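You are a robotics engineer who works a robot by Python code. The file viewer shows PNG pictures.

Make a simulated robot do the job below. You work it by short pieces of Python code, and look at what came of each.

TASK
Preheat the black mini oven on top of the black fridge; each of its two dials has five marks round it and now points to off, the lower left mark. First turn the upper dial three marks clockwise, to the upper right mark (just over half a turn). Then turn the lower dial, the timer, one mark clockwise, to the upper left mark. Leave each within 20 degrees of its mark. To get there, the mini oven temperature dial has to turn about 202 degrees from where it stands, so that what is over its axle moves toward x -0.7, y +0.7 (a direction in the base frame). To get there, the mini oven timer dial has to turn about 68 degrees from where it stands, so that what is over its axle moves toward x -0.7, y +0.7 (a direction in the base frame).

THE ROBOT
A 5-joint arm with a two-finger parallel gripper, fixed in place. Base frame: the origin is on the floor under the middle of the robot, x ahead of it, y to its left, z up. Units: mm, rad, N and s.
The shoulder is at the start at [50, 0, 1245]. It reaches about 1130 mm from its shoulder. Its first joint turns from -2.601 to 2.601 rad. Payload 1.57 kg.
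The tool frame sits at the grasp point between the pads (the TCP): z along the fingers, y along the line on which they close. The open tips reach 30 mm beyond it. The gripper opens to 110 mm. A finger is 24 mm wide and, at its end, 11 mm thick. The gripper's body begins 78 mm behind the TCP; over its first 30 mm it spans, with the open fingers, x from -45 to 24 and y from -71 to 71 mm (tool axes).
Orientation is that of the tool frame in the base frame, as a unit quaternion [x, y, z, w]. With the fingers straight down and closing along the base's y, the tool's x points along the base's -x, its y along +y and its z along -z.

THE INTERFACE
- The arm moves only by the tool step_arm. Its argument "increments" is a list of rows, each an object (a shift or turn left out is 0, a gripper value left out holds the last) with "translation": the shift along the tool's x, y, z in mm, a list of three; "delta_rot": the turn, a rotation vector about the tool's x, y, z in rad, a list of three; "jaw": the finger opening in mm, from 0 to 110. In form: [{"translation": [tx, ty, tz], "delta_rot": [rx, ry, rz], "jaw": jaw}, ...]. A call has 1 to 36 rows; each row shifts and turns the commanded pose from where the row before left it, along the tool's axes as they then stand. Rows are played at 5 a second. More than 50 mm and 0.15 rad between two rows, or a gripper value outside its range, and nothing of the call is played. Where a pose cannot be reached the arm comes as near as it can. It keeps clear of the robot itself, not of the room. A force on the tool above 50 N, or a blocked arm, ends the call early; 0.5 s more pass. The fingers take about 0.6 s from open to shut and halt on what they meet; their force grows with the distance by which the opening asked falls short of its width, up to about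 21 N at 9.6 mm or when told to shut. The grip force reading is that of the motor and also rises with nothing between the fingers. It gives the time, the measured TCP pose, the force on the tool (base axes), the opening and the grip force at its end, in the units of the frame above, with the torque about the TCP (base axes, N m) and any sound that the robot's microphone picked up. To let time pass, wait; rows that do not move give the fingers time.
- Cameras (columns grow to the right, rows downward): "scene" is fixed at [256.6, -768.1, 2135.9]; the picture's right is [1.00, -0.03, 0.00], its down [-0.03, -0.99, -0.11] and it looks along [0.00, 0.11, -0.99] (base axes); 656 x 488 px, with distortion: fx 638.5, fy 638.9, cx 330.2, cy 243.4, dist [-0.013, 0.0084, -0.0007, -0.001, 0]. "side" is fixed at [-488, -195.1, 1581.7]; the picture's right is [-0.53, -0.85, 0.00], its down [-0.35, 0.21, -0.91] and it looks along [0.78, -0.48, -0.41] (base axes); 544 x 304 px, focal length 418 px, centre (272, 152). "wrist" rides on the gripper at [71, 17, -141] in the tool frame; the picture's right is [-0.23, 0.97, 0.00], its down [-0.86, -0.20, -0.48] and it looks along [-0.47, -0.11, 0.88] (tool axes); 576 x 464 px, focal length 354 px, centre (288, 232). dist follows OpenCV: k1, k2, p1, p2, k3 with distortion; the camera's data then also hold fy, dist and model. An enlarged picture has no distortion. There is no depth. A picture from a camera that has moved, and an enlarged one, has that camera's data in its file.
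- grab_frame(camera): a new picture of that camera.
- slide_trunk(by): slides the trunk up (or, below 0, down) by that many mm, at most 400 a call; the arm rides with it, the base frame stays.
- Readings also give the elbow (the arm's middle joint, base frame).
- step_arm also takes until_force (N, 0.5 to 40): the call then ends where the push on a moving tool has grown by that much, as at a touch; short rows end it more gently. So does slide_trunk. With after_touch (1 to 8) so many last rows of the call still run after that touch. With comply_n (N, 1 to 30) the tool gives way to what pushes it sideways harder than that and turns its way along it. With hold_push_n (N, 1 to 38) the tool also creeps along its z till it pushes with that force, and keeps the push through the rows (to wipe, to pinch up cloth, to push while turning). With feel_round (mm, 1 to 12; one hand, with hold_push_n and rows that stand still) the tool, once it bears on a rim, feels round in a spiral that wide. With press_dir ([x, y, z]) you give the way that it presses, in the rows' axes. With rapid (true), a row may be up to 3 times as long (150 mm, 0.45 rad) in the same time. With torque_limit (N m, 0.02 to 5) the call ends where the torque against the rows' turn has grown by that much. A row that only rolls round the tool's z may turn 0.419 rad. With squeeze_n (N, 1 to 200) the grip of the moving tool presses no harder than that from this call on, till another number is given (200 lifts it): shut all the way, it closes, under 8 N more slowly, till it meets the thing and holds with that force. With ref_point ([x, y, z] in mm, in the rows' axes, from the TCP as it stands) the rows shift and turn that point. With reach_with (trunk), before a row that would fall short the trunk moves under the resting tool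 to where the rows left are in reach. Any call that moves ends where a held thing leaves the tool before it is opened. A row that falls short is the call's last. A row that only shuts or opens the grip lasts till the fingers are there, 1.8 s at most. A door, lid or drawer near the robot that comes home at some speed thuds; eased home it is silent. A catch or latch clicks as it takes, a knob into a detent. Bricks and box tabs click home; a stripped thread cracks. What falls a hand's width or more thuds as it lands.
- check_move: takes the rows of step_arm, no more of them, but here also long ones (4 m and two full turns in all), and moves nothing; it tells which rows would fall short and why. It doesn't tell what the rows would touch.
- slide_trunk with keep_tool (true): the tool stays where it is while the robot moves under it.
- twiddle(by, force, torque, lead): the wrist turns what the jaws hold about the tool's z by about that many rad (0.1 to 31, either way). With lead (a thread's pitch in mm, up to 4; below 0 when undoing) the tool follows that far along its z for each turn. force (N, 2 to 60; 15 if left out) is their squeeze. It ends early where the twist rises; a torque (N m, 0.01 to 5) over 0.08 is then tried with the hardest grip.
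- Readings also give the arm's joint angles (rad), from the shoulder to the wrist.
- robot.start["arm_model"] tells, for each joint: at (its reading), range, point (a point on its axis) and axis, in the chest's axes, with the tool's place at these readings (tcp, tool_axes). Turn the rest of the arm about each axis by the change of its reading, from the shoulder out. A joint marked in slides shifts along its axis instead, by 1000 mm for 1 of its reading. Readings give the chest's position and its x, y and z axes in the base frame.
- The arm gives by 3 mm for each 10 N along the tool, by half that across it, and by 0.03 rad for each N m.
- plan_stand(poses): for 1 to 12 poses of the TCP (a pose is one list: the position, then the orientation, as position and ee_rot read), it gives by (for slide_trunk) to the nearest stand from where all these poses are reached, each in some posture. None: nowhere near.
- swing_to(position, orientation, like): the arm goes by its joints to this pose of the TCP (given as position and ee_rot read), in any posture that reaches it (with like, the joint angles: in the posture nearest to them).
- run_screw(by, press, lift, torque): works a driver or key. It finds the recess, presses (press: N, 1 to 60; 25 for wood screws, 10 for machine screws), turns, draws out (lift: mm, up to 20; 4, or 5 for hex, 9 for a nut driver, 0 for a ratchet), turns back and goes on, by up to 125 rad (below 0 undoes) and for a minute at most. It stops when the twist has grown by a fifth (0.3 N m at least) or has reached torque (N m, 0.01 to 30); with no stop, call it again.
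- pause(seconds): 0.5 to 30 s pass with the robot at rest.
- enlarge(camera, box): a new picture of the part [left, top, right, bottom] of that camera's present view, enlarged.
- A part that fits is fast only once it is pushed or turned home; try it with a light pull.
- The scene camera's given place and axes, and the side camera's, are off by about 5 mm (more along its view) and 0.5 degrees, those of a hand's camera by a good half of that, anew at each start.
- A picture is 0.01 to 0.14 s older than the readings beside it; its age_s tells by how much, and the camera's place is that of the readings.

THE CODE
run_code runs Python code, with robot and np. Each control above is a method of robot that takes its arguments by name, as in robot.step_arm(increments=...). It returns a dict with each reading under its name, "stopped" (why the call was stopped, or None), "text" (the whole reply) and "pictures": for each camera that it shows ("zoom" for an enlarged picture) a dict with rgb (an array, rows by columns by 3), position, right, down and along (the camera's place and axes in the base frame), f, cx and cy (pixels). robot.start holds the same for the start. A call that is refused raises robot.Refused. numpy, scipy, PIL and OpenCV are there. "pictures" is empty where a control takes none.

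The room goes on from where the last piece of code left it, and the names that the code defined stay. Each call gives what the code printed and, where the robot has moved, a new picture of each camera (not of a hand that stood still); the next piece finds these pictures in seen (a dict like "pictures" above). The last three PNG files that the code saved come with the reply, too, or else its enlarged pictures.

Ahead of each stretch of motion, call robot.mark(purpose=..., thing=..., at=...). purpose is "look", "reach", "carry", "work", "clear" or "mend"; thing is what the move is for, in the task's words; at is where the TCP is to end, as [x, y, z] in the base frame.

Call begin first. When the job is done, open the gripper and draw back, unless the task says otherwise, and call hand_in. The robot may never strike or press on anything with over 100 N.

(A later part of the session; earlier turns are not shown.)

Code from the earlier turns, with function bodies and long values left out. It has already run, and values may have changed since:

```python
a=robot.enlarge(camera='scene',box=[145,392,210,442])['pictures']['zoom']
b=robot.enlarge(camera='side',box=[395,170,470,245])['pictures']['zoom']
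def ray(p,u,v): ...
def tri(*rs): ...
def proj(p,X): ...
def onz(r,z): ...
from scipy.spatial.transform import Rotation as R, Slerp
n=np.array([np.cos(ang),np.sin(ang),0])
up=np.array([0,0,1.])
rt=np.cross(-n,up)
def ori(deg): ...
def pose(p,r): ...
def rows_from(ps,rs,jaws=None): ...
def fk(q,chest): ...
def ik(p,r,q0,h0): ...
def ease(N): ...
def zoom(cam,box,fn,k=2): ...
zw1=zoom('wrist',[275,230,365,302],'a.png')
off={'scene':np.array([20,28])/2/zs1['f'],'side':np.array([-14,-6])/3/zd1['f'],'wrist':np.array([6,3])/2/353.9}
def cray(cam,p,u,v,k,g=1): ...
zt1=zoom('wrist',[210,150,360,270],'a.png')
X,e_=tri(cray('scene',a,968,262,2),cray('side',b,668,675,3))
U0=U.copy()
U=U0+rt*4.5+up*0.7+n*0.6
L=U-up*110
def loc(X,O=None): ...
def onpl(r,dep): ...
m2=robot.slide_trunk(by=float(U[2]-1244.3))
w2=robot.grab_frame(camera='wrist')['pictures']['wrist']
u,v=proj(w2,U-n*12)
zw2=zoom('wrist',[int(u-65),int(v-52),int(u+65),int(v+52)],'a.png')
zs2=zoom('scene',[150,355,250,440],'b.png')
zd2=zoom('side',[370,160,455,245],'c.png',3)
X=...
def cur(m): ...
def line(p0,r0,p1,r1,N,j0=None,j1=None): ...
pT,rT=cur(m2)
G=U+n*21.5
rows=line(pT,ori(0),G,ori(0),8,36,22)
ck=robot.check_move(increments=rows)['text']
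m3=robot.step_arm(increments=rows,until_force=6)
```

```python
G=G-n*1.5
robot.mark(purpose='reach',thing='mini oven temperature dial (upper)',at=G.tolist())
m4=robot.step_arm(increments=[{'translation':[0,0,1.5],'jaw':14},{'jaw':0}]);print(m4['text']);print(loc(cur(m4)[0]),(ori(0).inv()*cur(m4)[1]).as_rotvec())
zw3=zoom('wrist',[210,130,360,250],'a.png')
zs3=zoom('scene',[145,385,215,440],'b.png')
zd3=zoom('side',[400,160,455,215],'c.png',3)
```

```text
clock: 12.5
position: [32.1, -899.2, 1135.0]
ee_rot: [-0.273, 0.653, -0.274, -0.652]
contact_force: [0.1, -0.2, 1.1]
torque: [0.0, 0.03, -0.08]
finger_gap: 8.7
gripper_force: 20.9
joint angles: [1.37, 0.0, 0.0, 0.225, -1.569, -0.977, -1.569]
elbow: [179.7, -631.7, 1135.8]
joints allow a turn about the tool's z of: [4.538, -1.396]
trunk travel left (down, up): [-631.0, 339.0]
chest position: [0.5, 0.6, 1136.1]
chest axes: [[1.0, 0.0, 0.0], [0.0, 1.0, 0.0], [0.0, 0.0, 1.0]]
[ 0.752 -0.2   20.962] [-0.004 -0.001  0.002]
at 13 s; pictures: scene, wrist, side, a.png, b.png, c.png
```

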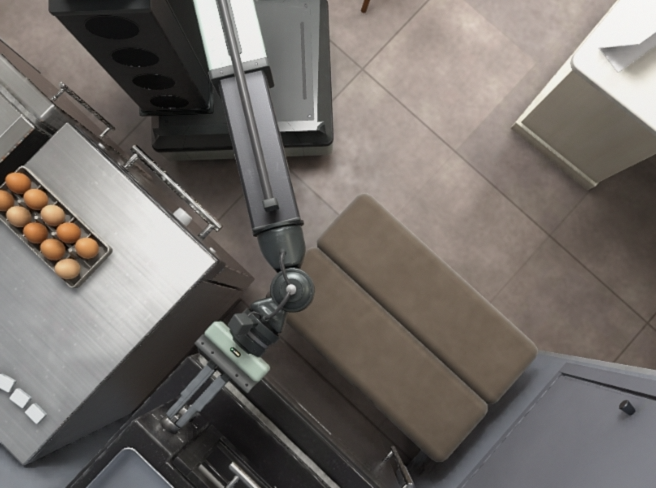

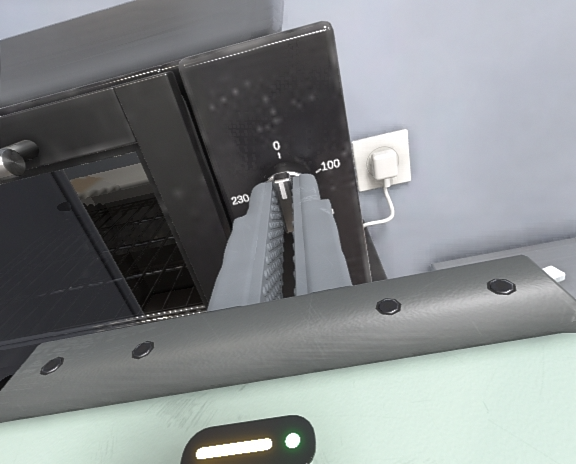

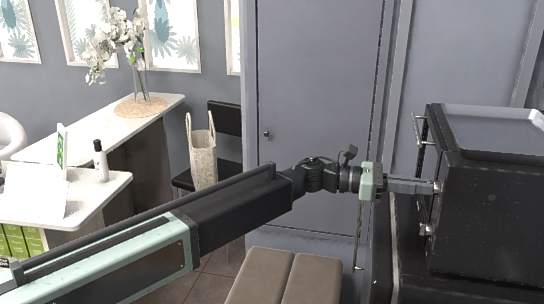

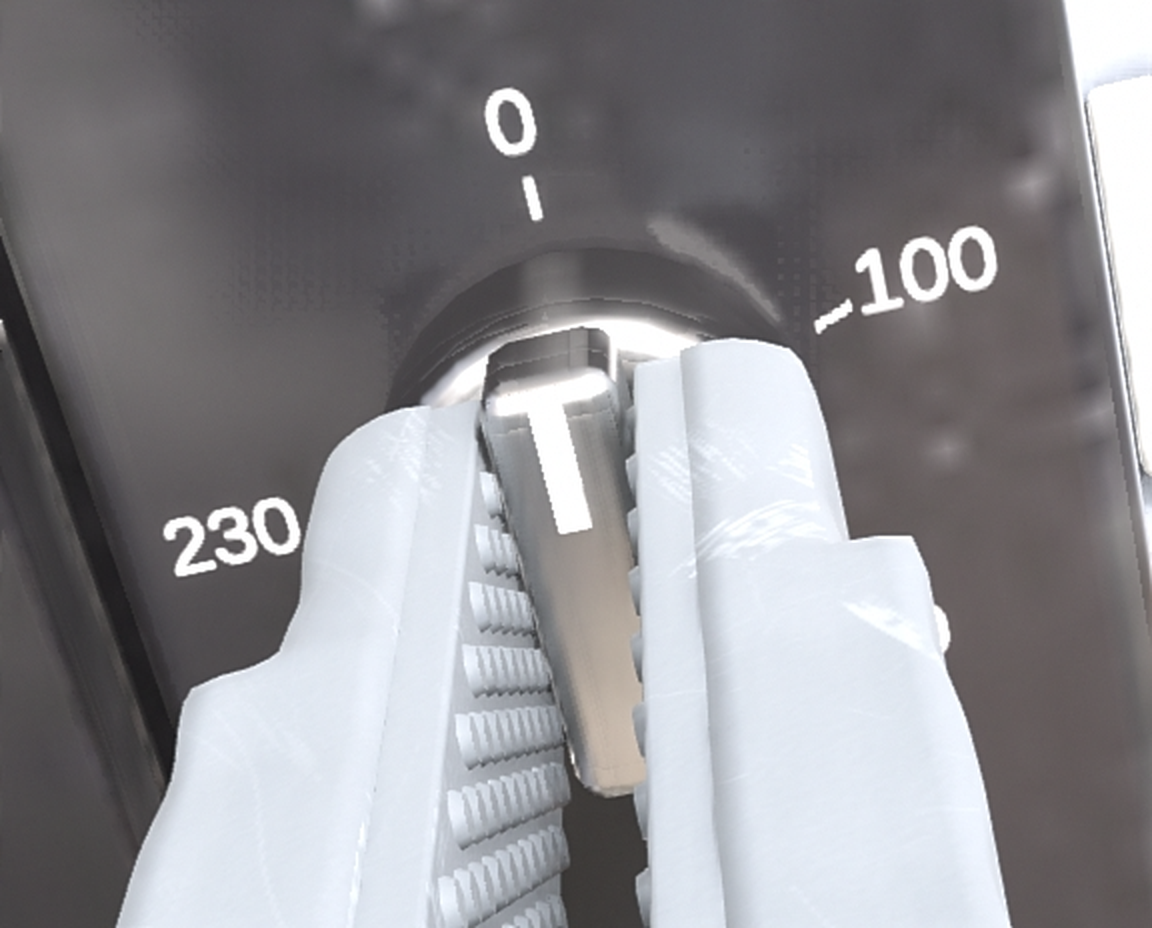

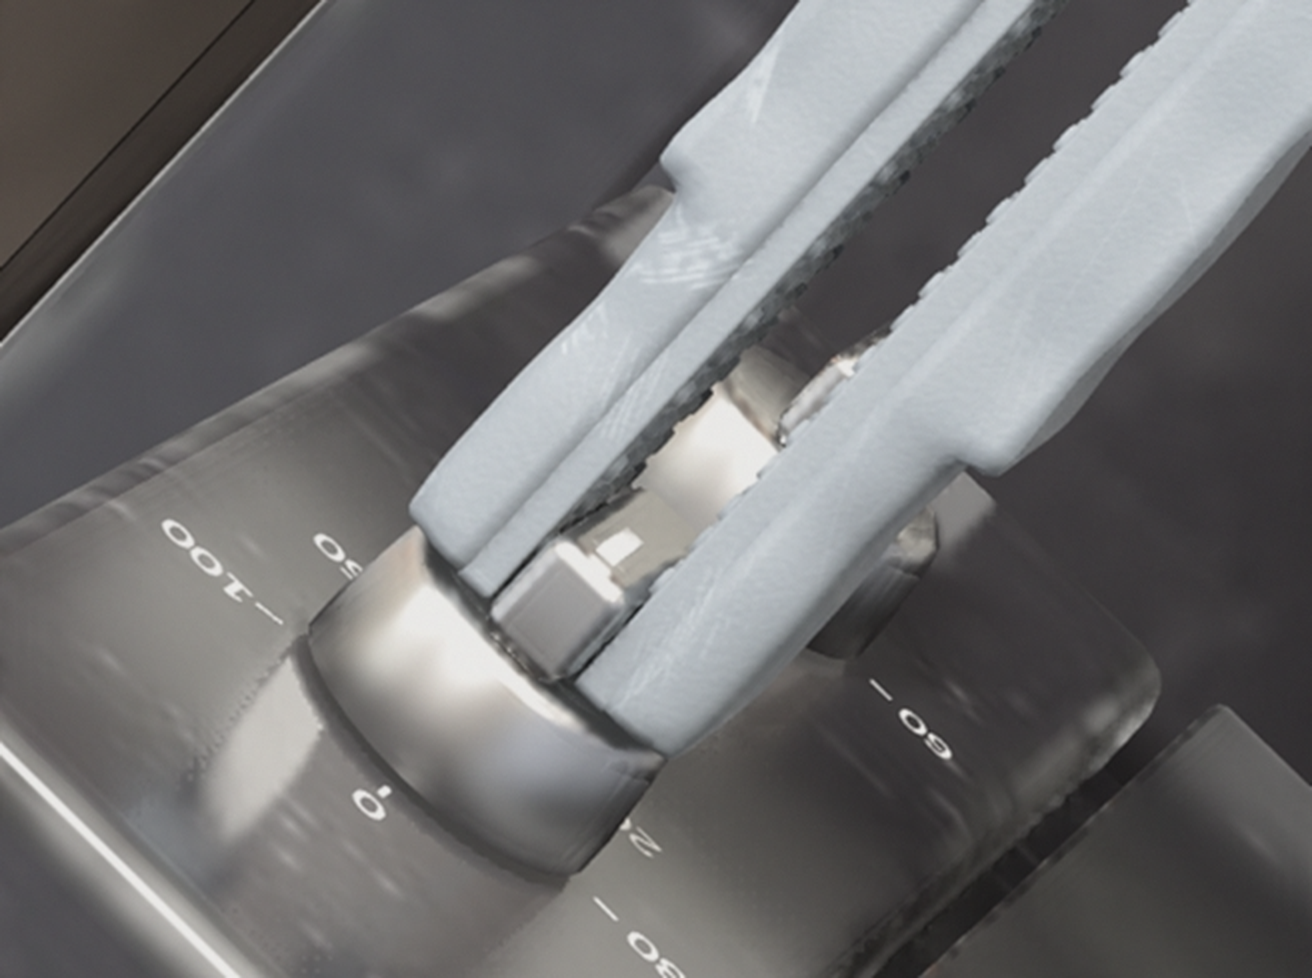

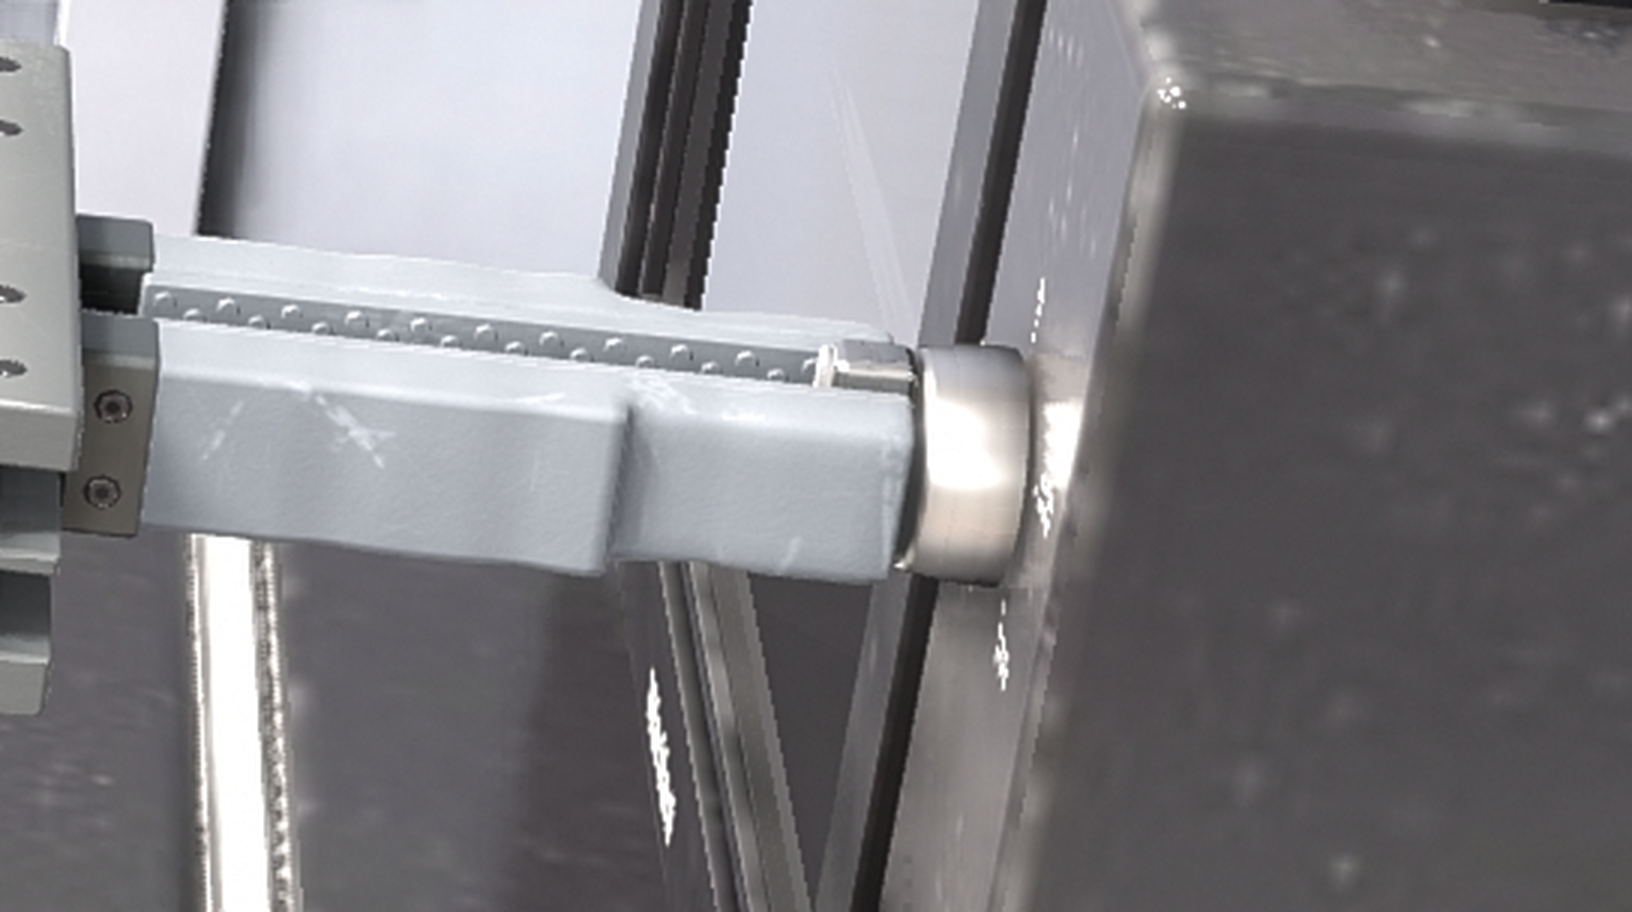

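```python
def roll(deg,N):
    w=np.ones(N);w[0]=w[-1]=.35;w[1]=w[-2]=.7
    return [{'delta_rot':[0,0,float(x)]} for x in np.radians(deg)*w/w.sum()]
rows=roll(204,24)
ck=robot.check_move(increments=rows)['text'];print(ck);assert 'every row' in ck
robot.mark(purpose='work',thing='mini oven temperature dial (upper)',at=G.tolist())
m5=robot.step_arm(increments=rows,torque_limit=0.6);print(m5['text']);print(loc(cur(m5)[0]),np.degrees((ori(204).inv()*cur(m5)[1]).as_rotvec()))
zw3=zoom('wrist',[210,130,360,250],'a.png')
zs3=zoom('scene',[145,385,215,440],'b.png')
zd3=zoom('side',[290,140,455,300],'c.png',3)
```

```text
every row is in reach
clock: 17.8
position: [32.1, -899.2, 1135.2]
ee_rot: [0.695, 0.129, -0.58, 0.405]
contact_force: [-2.4, 0.8, 0.1]
torque: [-0.11, 0.05, -0.27]
finger_gap: 8.8
gripper_force: 20.9
joint angles: [1.37, 0.0, 0.0, 0.225, -1.573, -0.981, 1.997]
elbow: [180.1, -631.7, 1137.7]
joints allow a turn about the tool's z of: [0.873, -4.887]
trunk travel left (down, up): [-631.0, 339.0]
chest position: [0.3, 0.3, 1136.1]
chest axes: [[1.0, 0.0, 0.0003], [0.0, 1.0, 0.0003], [-0.0003, -0.0003, 1.0]]
heard: click, click
[ 0.752  0.    20.962] [ 0.219 -0.146  0.41 ]
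at 18 s; pictures: scene, wrist, side, a.png, b.png, c.png
```

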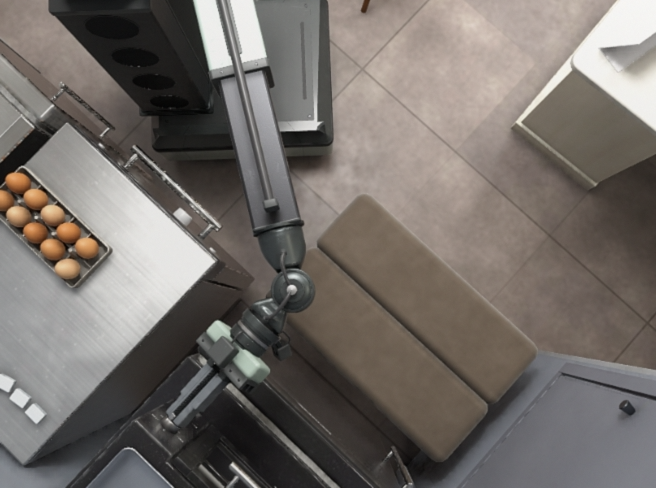

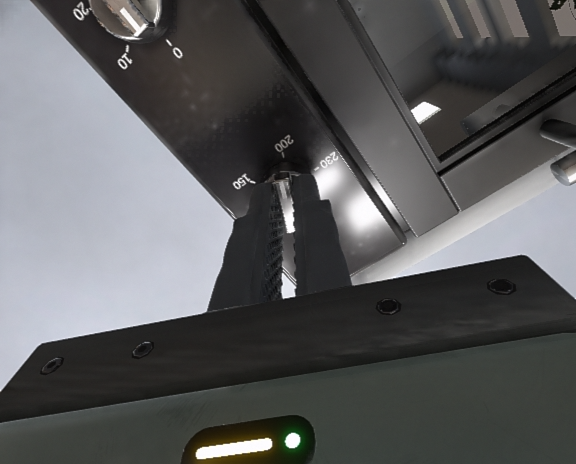

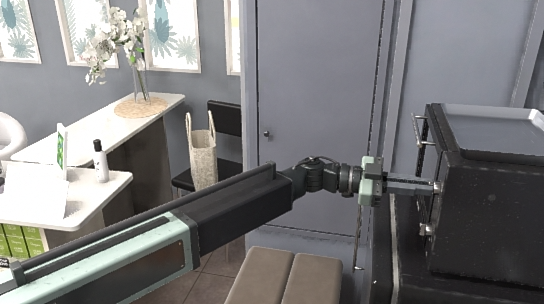

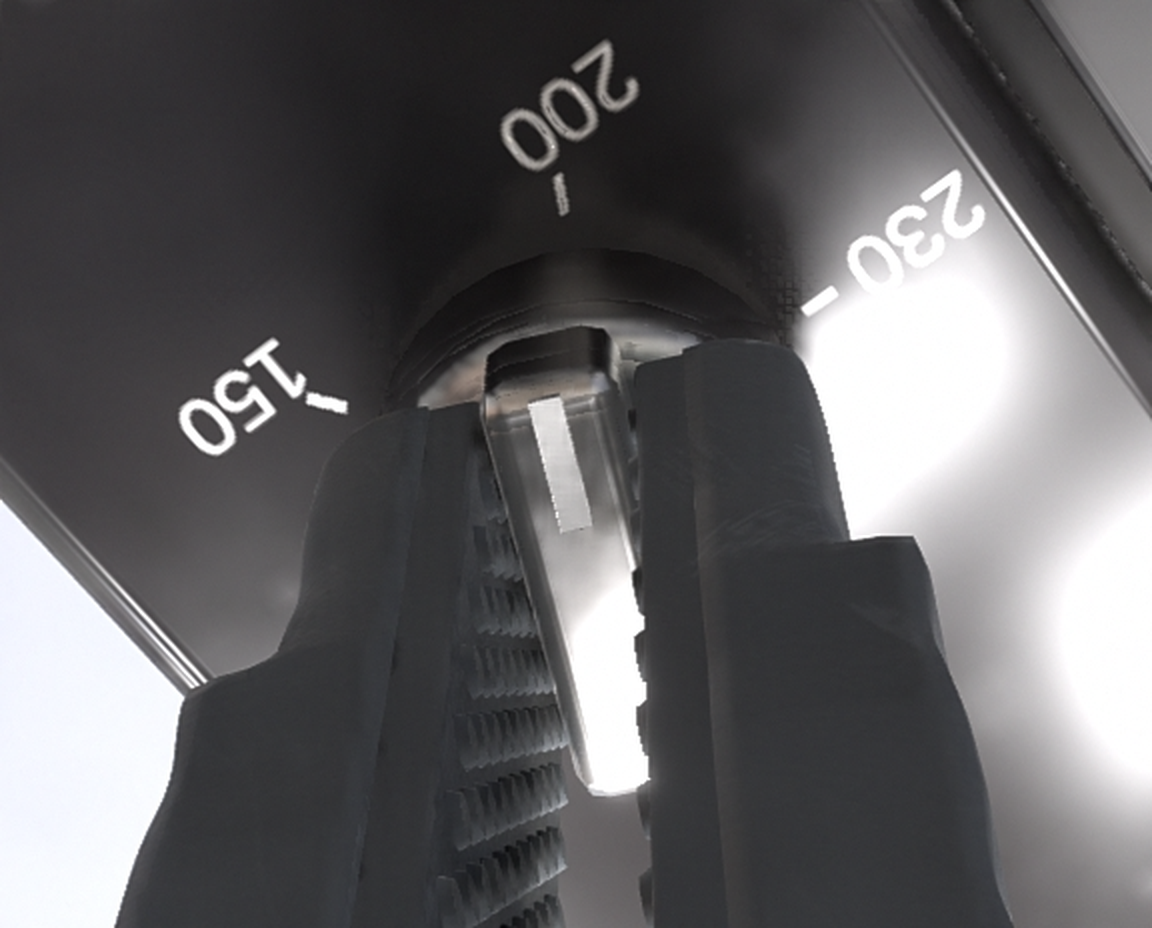

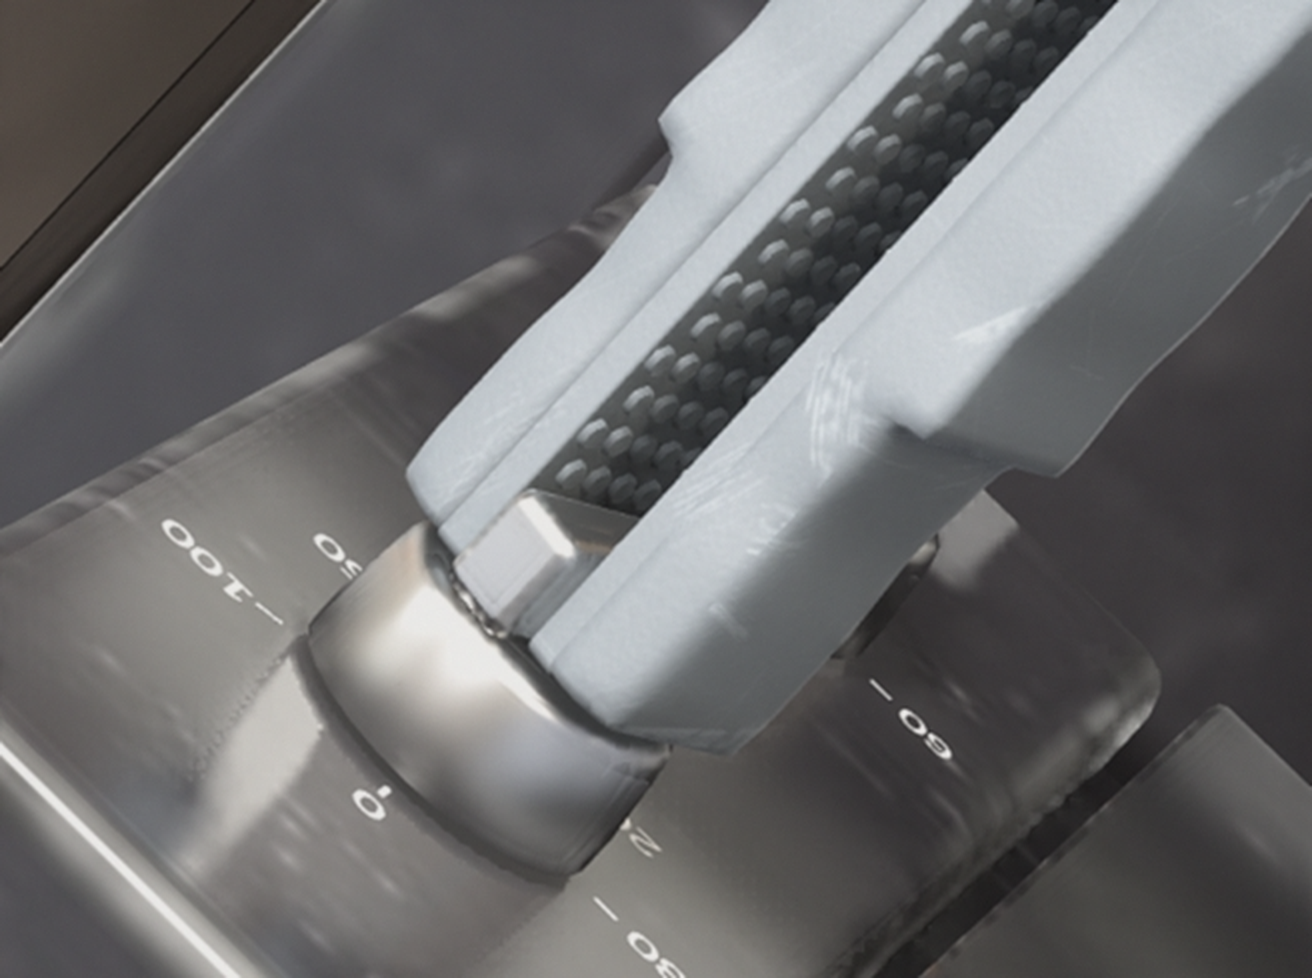

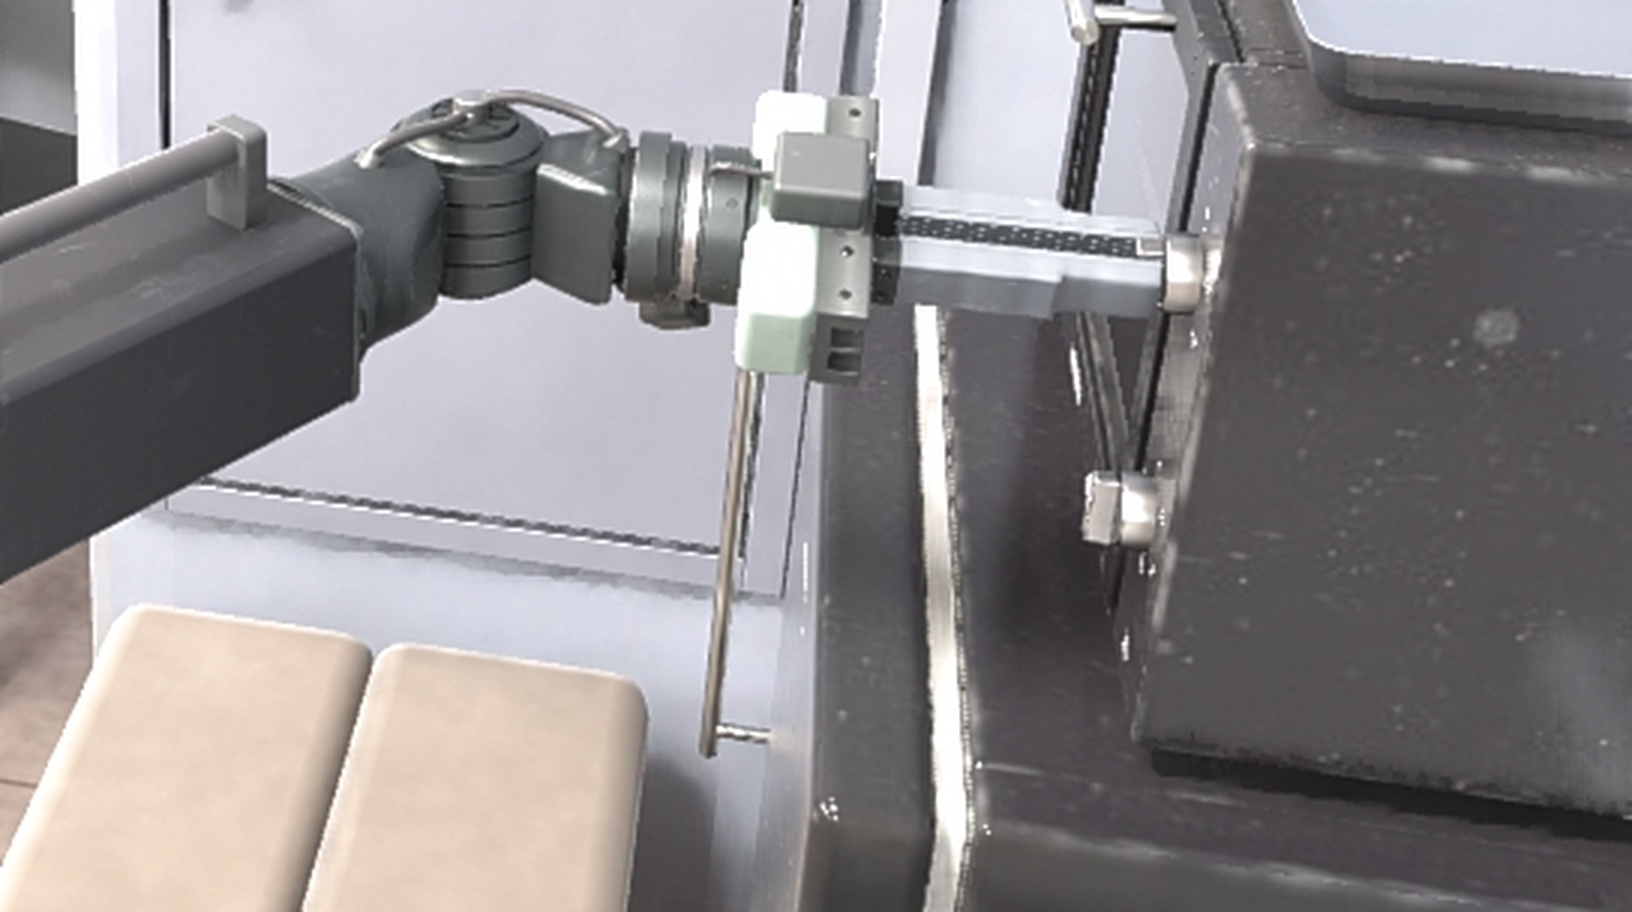

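```python
B=G+n*26
robot.mark(purpose='clear',thing='mini oven temperature dial (upper)',at=B.tolist())
dz=[-2,-6,-7,-6,-4,-1];dr=[0,0,-4,-8,-8,-4]
rows=[{'jaw':24}]+[{'translation':[0,0,z],'delta_rot':[0,0,float(np.radians(r))]} for z,r in zip(dz,dr)]
ck=robot.check_move(increments=rows)['text'];print(ck);assert 'every row' in ck
m6=robot.step_arm(increments=rows);print(m6['text']);print(loc(cur(m6)[0]),np.degrees((ori(180).inv()*cur(m6)[1]).as_rotvec()))
zw6=zoom('wrist',[130,0,430,240],'a.png')
zs6=zoom('scene',[145,385,215,440],'b.png')
zd6=zoom('side',[390,170,455,245],'c.png',3)
```

```text
every row is in reach
clock: 20.1
position: [50.5, -879.0, 1136.4]
ee_rot: [0.651, 0.277, -0.651, 0.275]
contact_force: [1.1, -0.4, 1.1]
torque: [-0.01, -0.02, 0.01]
finger_gap: 23.8
gripper_force: 0.1
joint angles: [1.34, 0.0, 0.0, 0.209, -1.569, -1.002, 1.567]
elbow: [193.0, -612.6, 1135.0]
joints allow a turn about the tool's z of: [1.396, -4.538]
trunk travel left (down, up): [-631.0, 339.0]
chest position: [0.5, 0.6, 1136.0]
chest axes: [[1.0, 0.0, 0.0001], [0.0, 1.0, 0.0], [-0.0001, 0.0, 1.0]]
heard: click
[ 1.692  1.2   48.27 ] [-0.25   0.063 -0.149]
at 20 s; pictures: scene, wrist, side, a.png, b.png, c.png
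```

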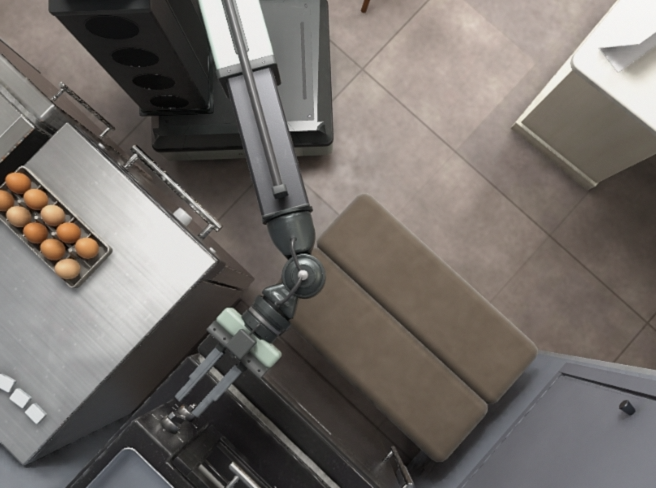

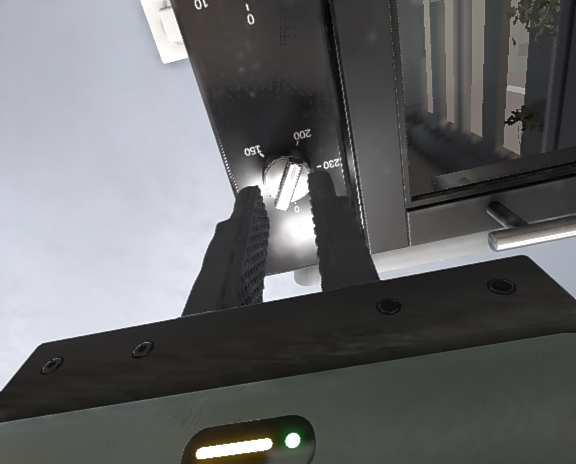

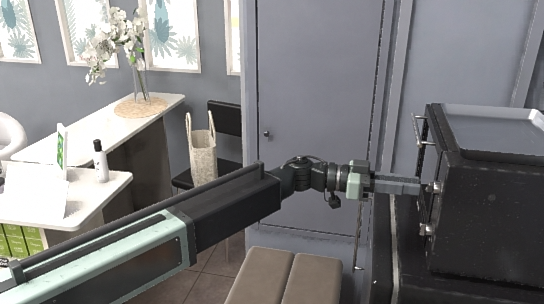

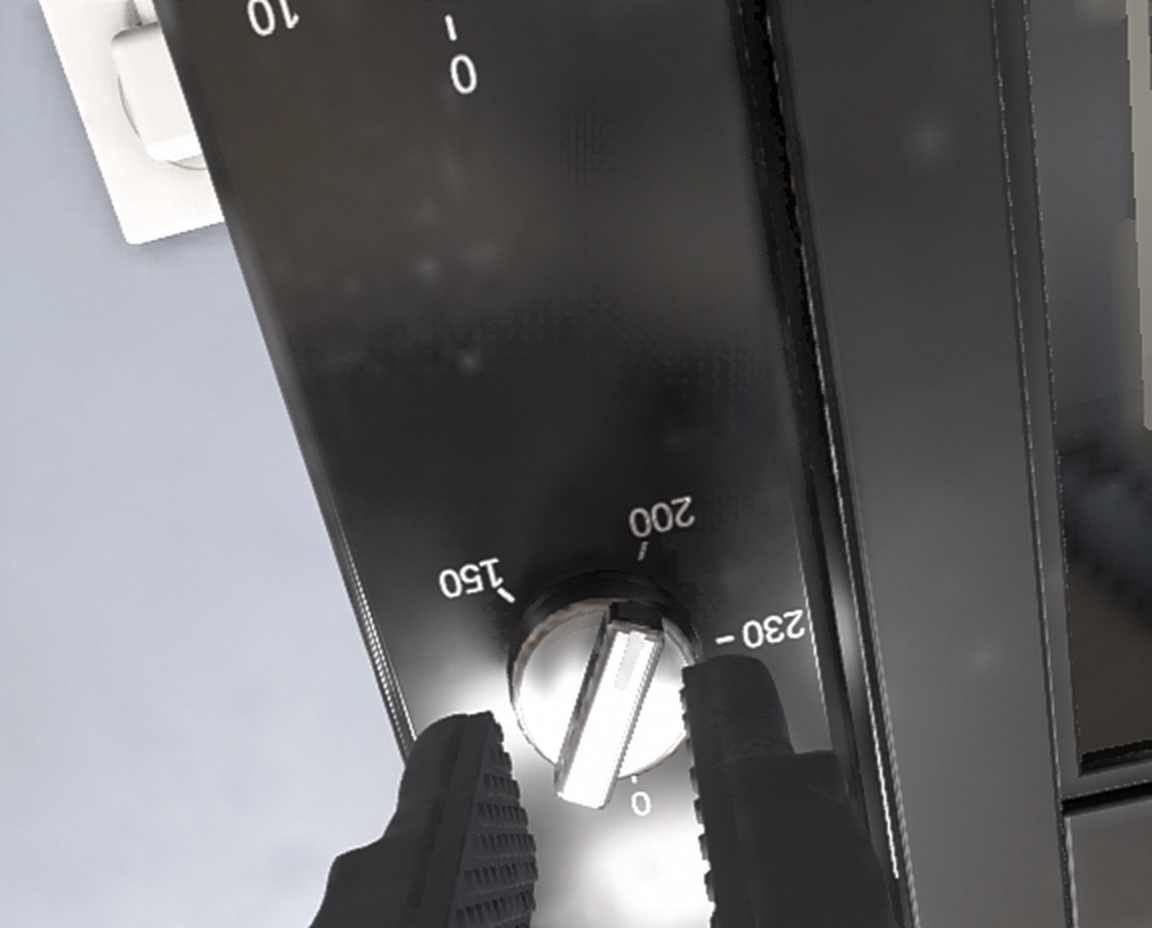

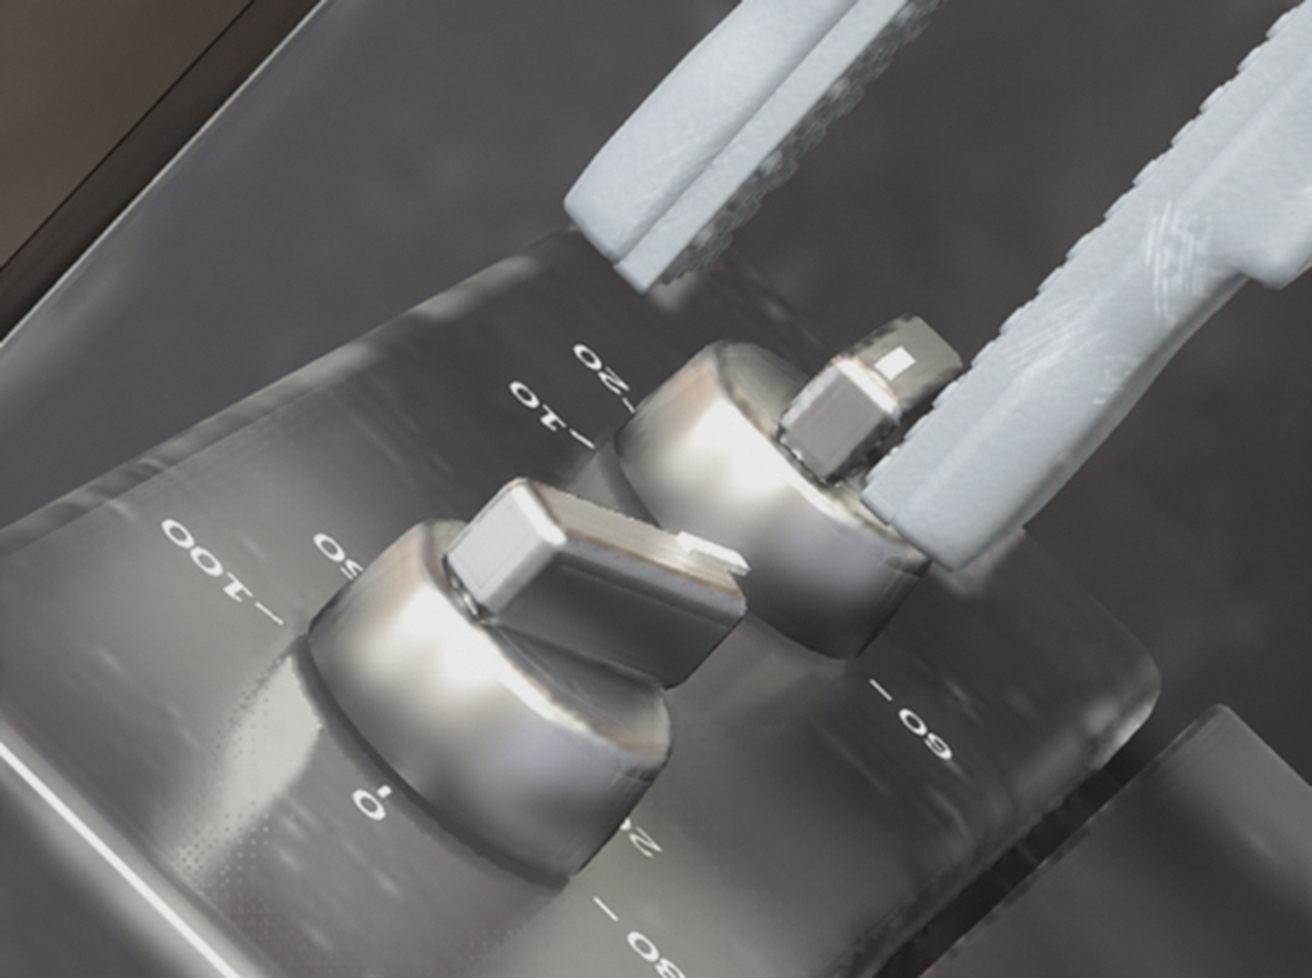

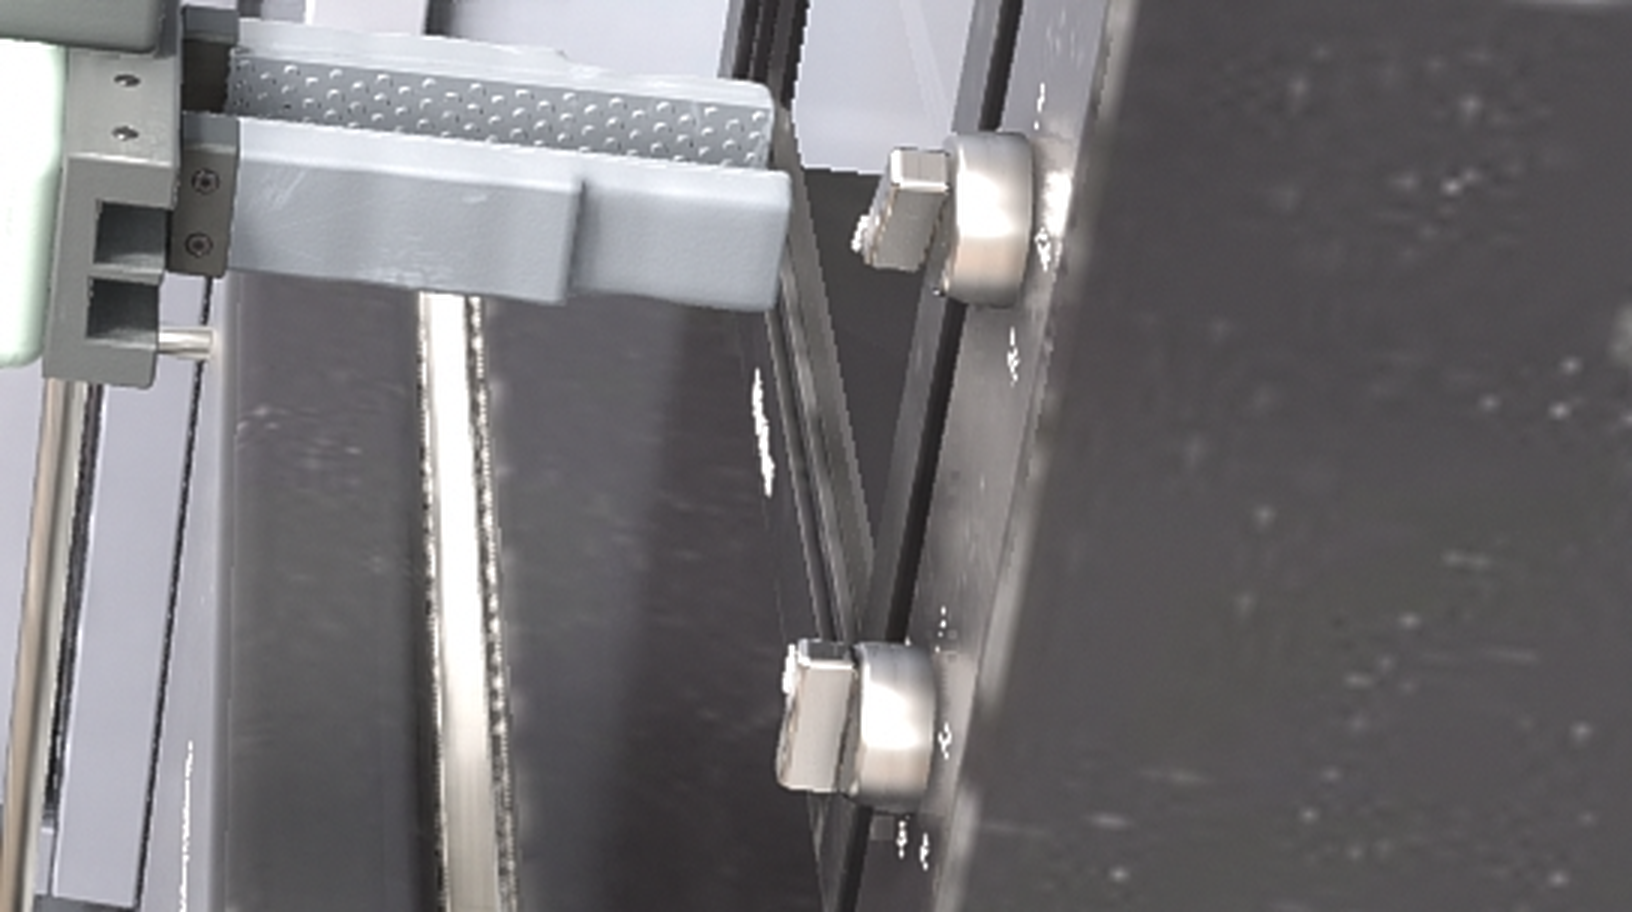

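```python
for nm,uv in {'l0':(451,28),'u200':(643,551),'u150':(506,595),'u230':(725,640),'u0txt':(641,803),'l0txt':(463,74)}.items():
    print(nm,loc(onpl(cray('wrist',zw6,*uv,2),-25.2)))
e1=loc(onpl(cray('wrist',zw6,639,628,2),0));e2=loc(onpl(cray('wrist',zw6,581,802,2),0));print(e1,e2,np.degrees(np.arctan2(*(e1-e2)[:2]))%360)
GL=G-up*110
robot.mark(purpose='reach',thing='mini oven timer dial (lower)',at=GL.tolist())
m7=robot.slide_trunk(by=-110.3);print(m7['text']);print(loc(cur(m7)[0],L),np.degrees((ori(180).inv()*cur(m7)[1]).as_rotvec()))
zw7=zoom('wrist',[210,110,360,230],'a.png')
zs7=zoom('scene',[145,385,215,440],'b.png')
zd7=zoom('side',[300,170,455,304],'c.png',3)
```

```text
l0 [  1.902 -90.974 -25.2  ]
u200 [ -8.12  -17.182 -25.2  ]
u150 [ 14.761 -15.224 -25.2  ]
u230 [-18.026  -0.041 -25.2  ]
u0txt [  1.537  25.3   -25.2  ]
l0txt [  1.79  -85.561 -25.2  ]
[ -6.07 -12.9   -0.  ] [ 8.421 11.743 -0.   ] 210.457339053308
clock: 21.6
position: [49.6, -879.9, 1025.0]
ee_rot: [-0.651, -0.276, 0.651, -0.275]
contact_force: [0.2, 0.0, -0.6]
torque: [-0.03, 0.03, -0.03]
finger_gap: 23.8
gripper_force: 0.1
joint angles: [1.34, 0.0, 0.0, 0.208, -1.571, -1.002, 1.569]
elbow: [193.7, -613.8, 1023.8]
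trunk travel left (down, up): [-520.0, 450.0]
chest position: [-0.6, -0.2, 1024.9]
chest axes: [[1.0, 0.0, 0.0], [0.0, 1.0, 0.0001], [0.0, -0.0001, 1.0]]
[ 1.707 -0.2   46.997] [-0.176  0.031 -0.075]
at 22 s; pictures: scene, wrist, side, a.png, b.png, c.png
```

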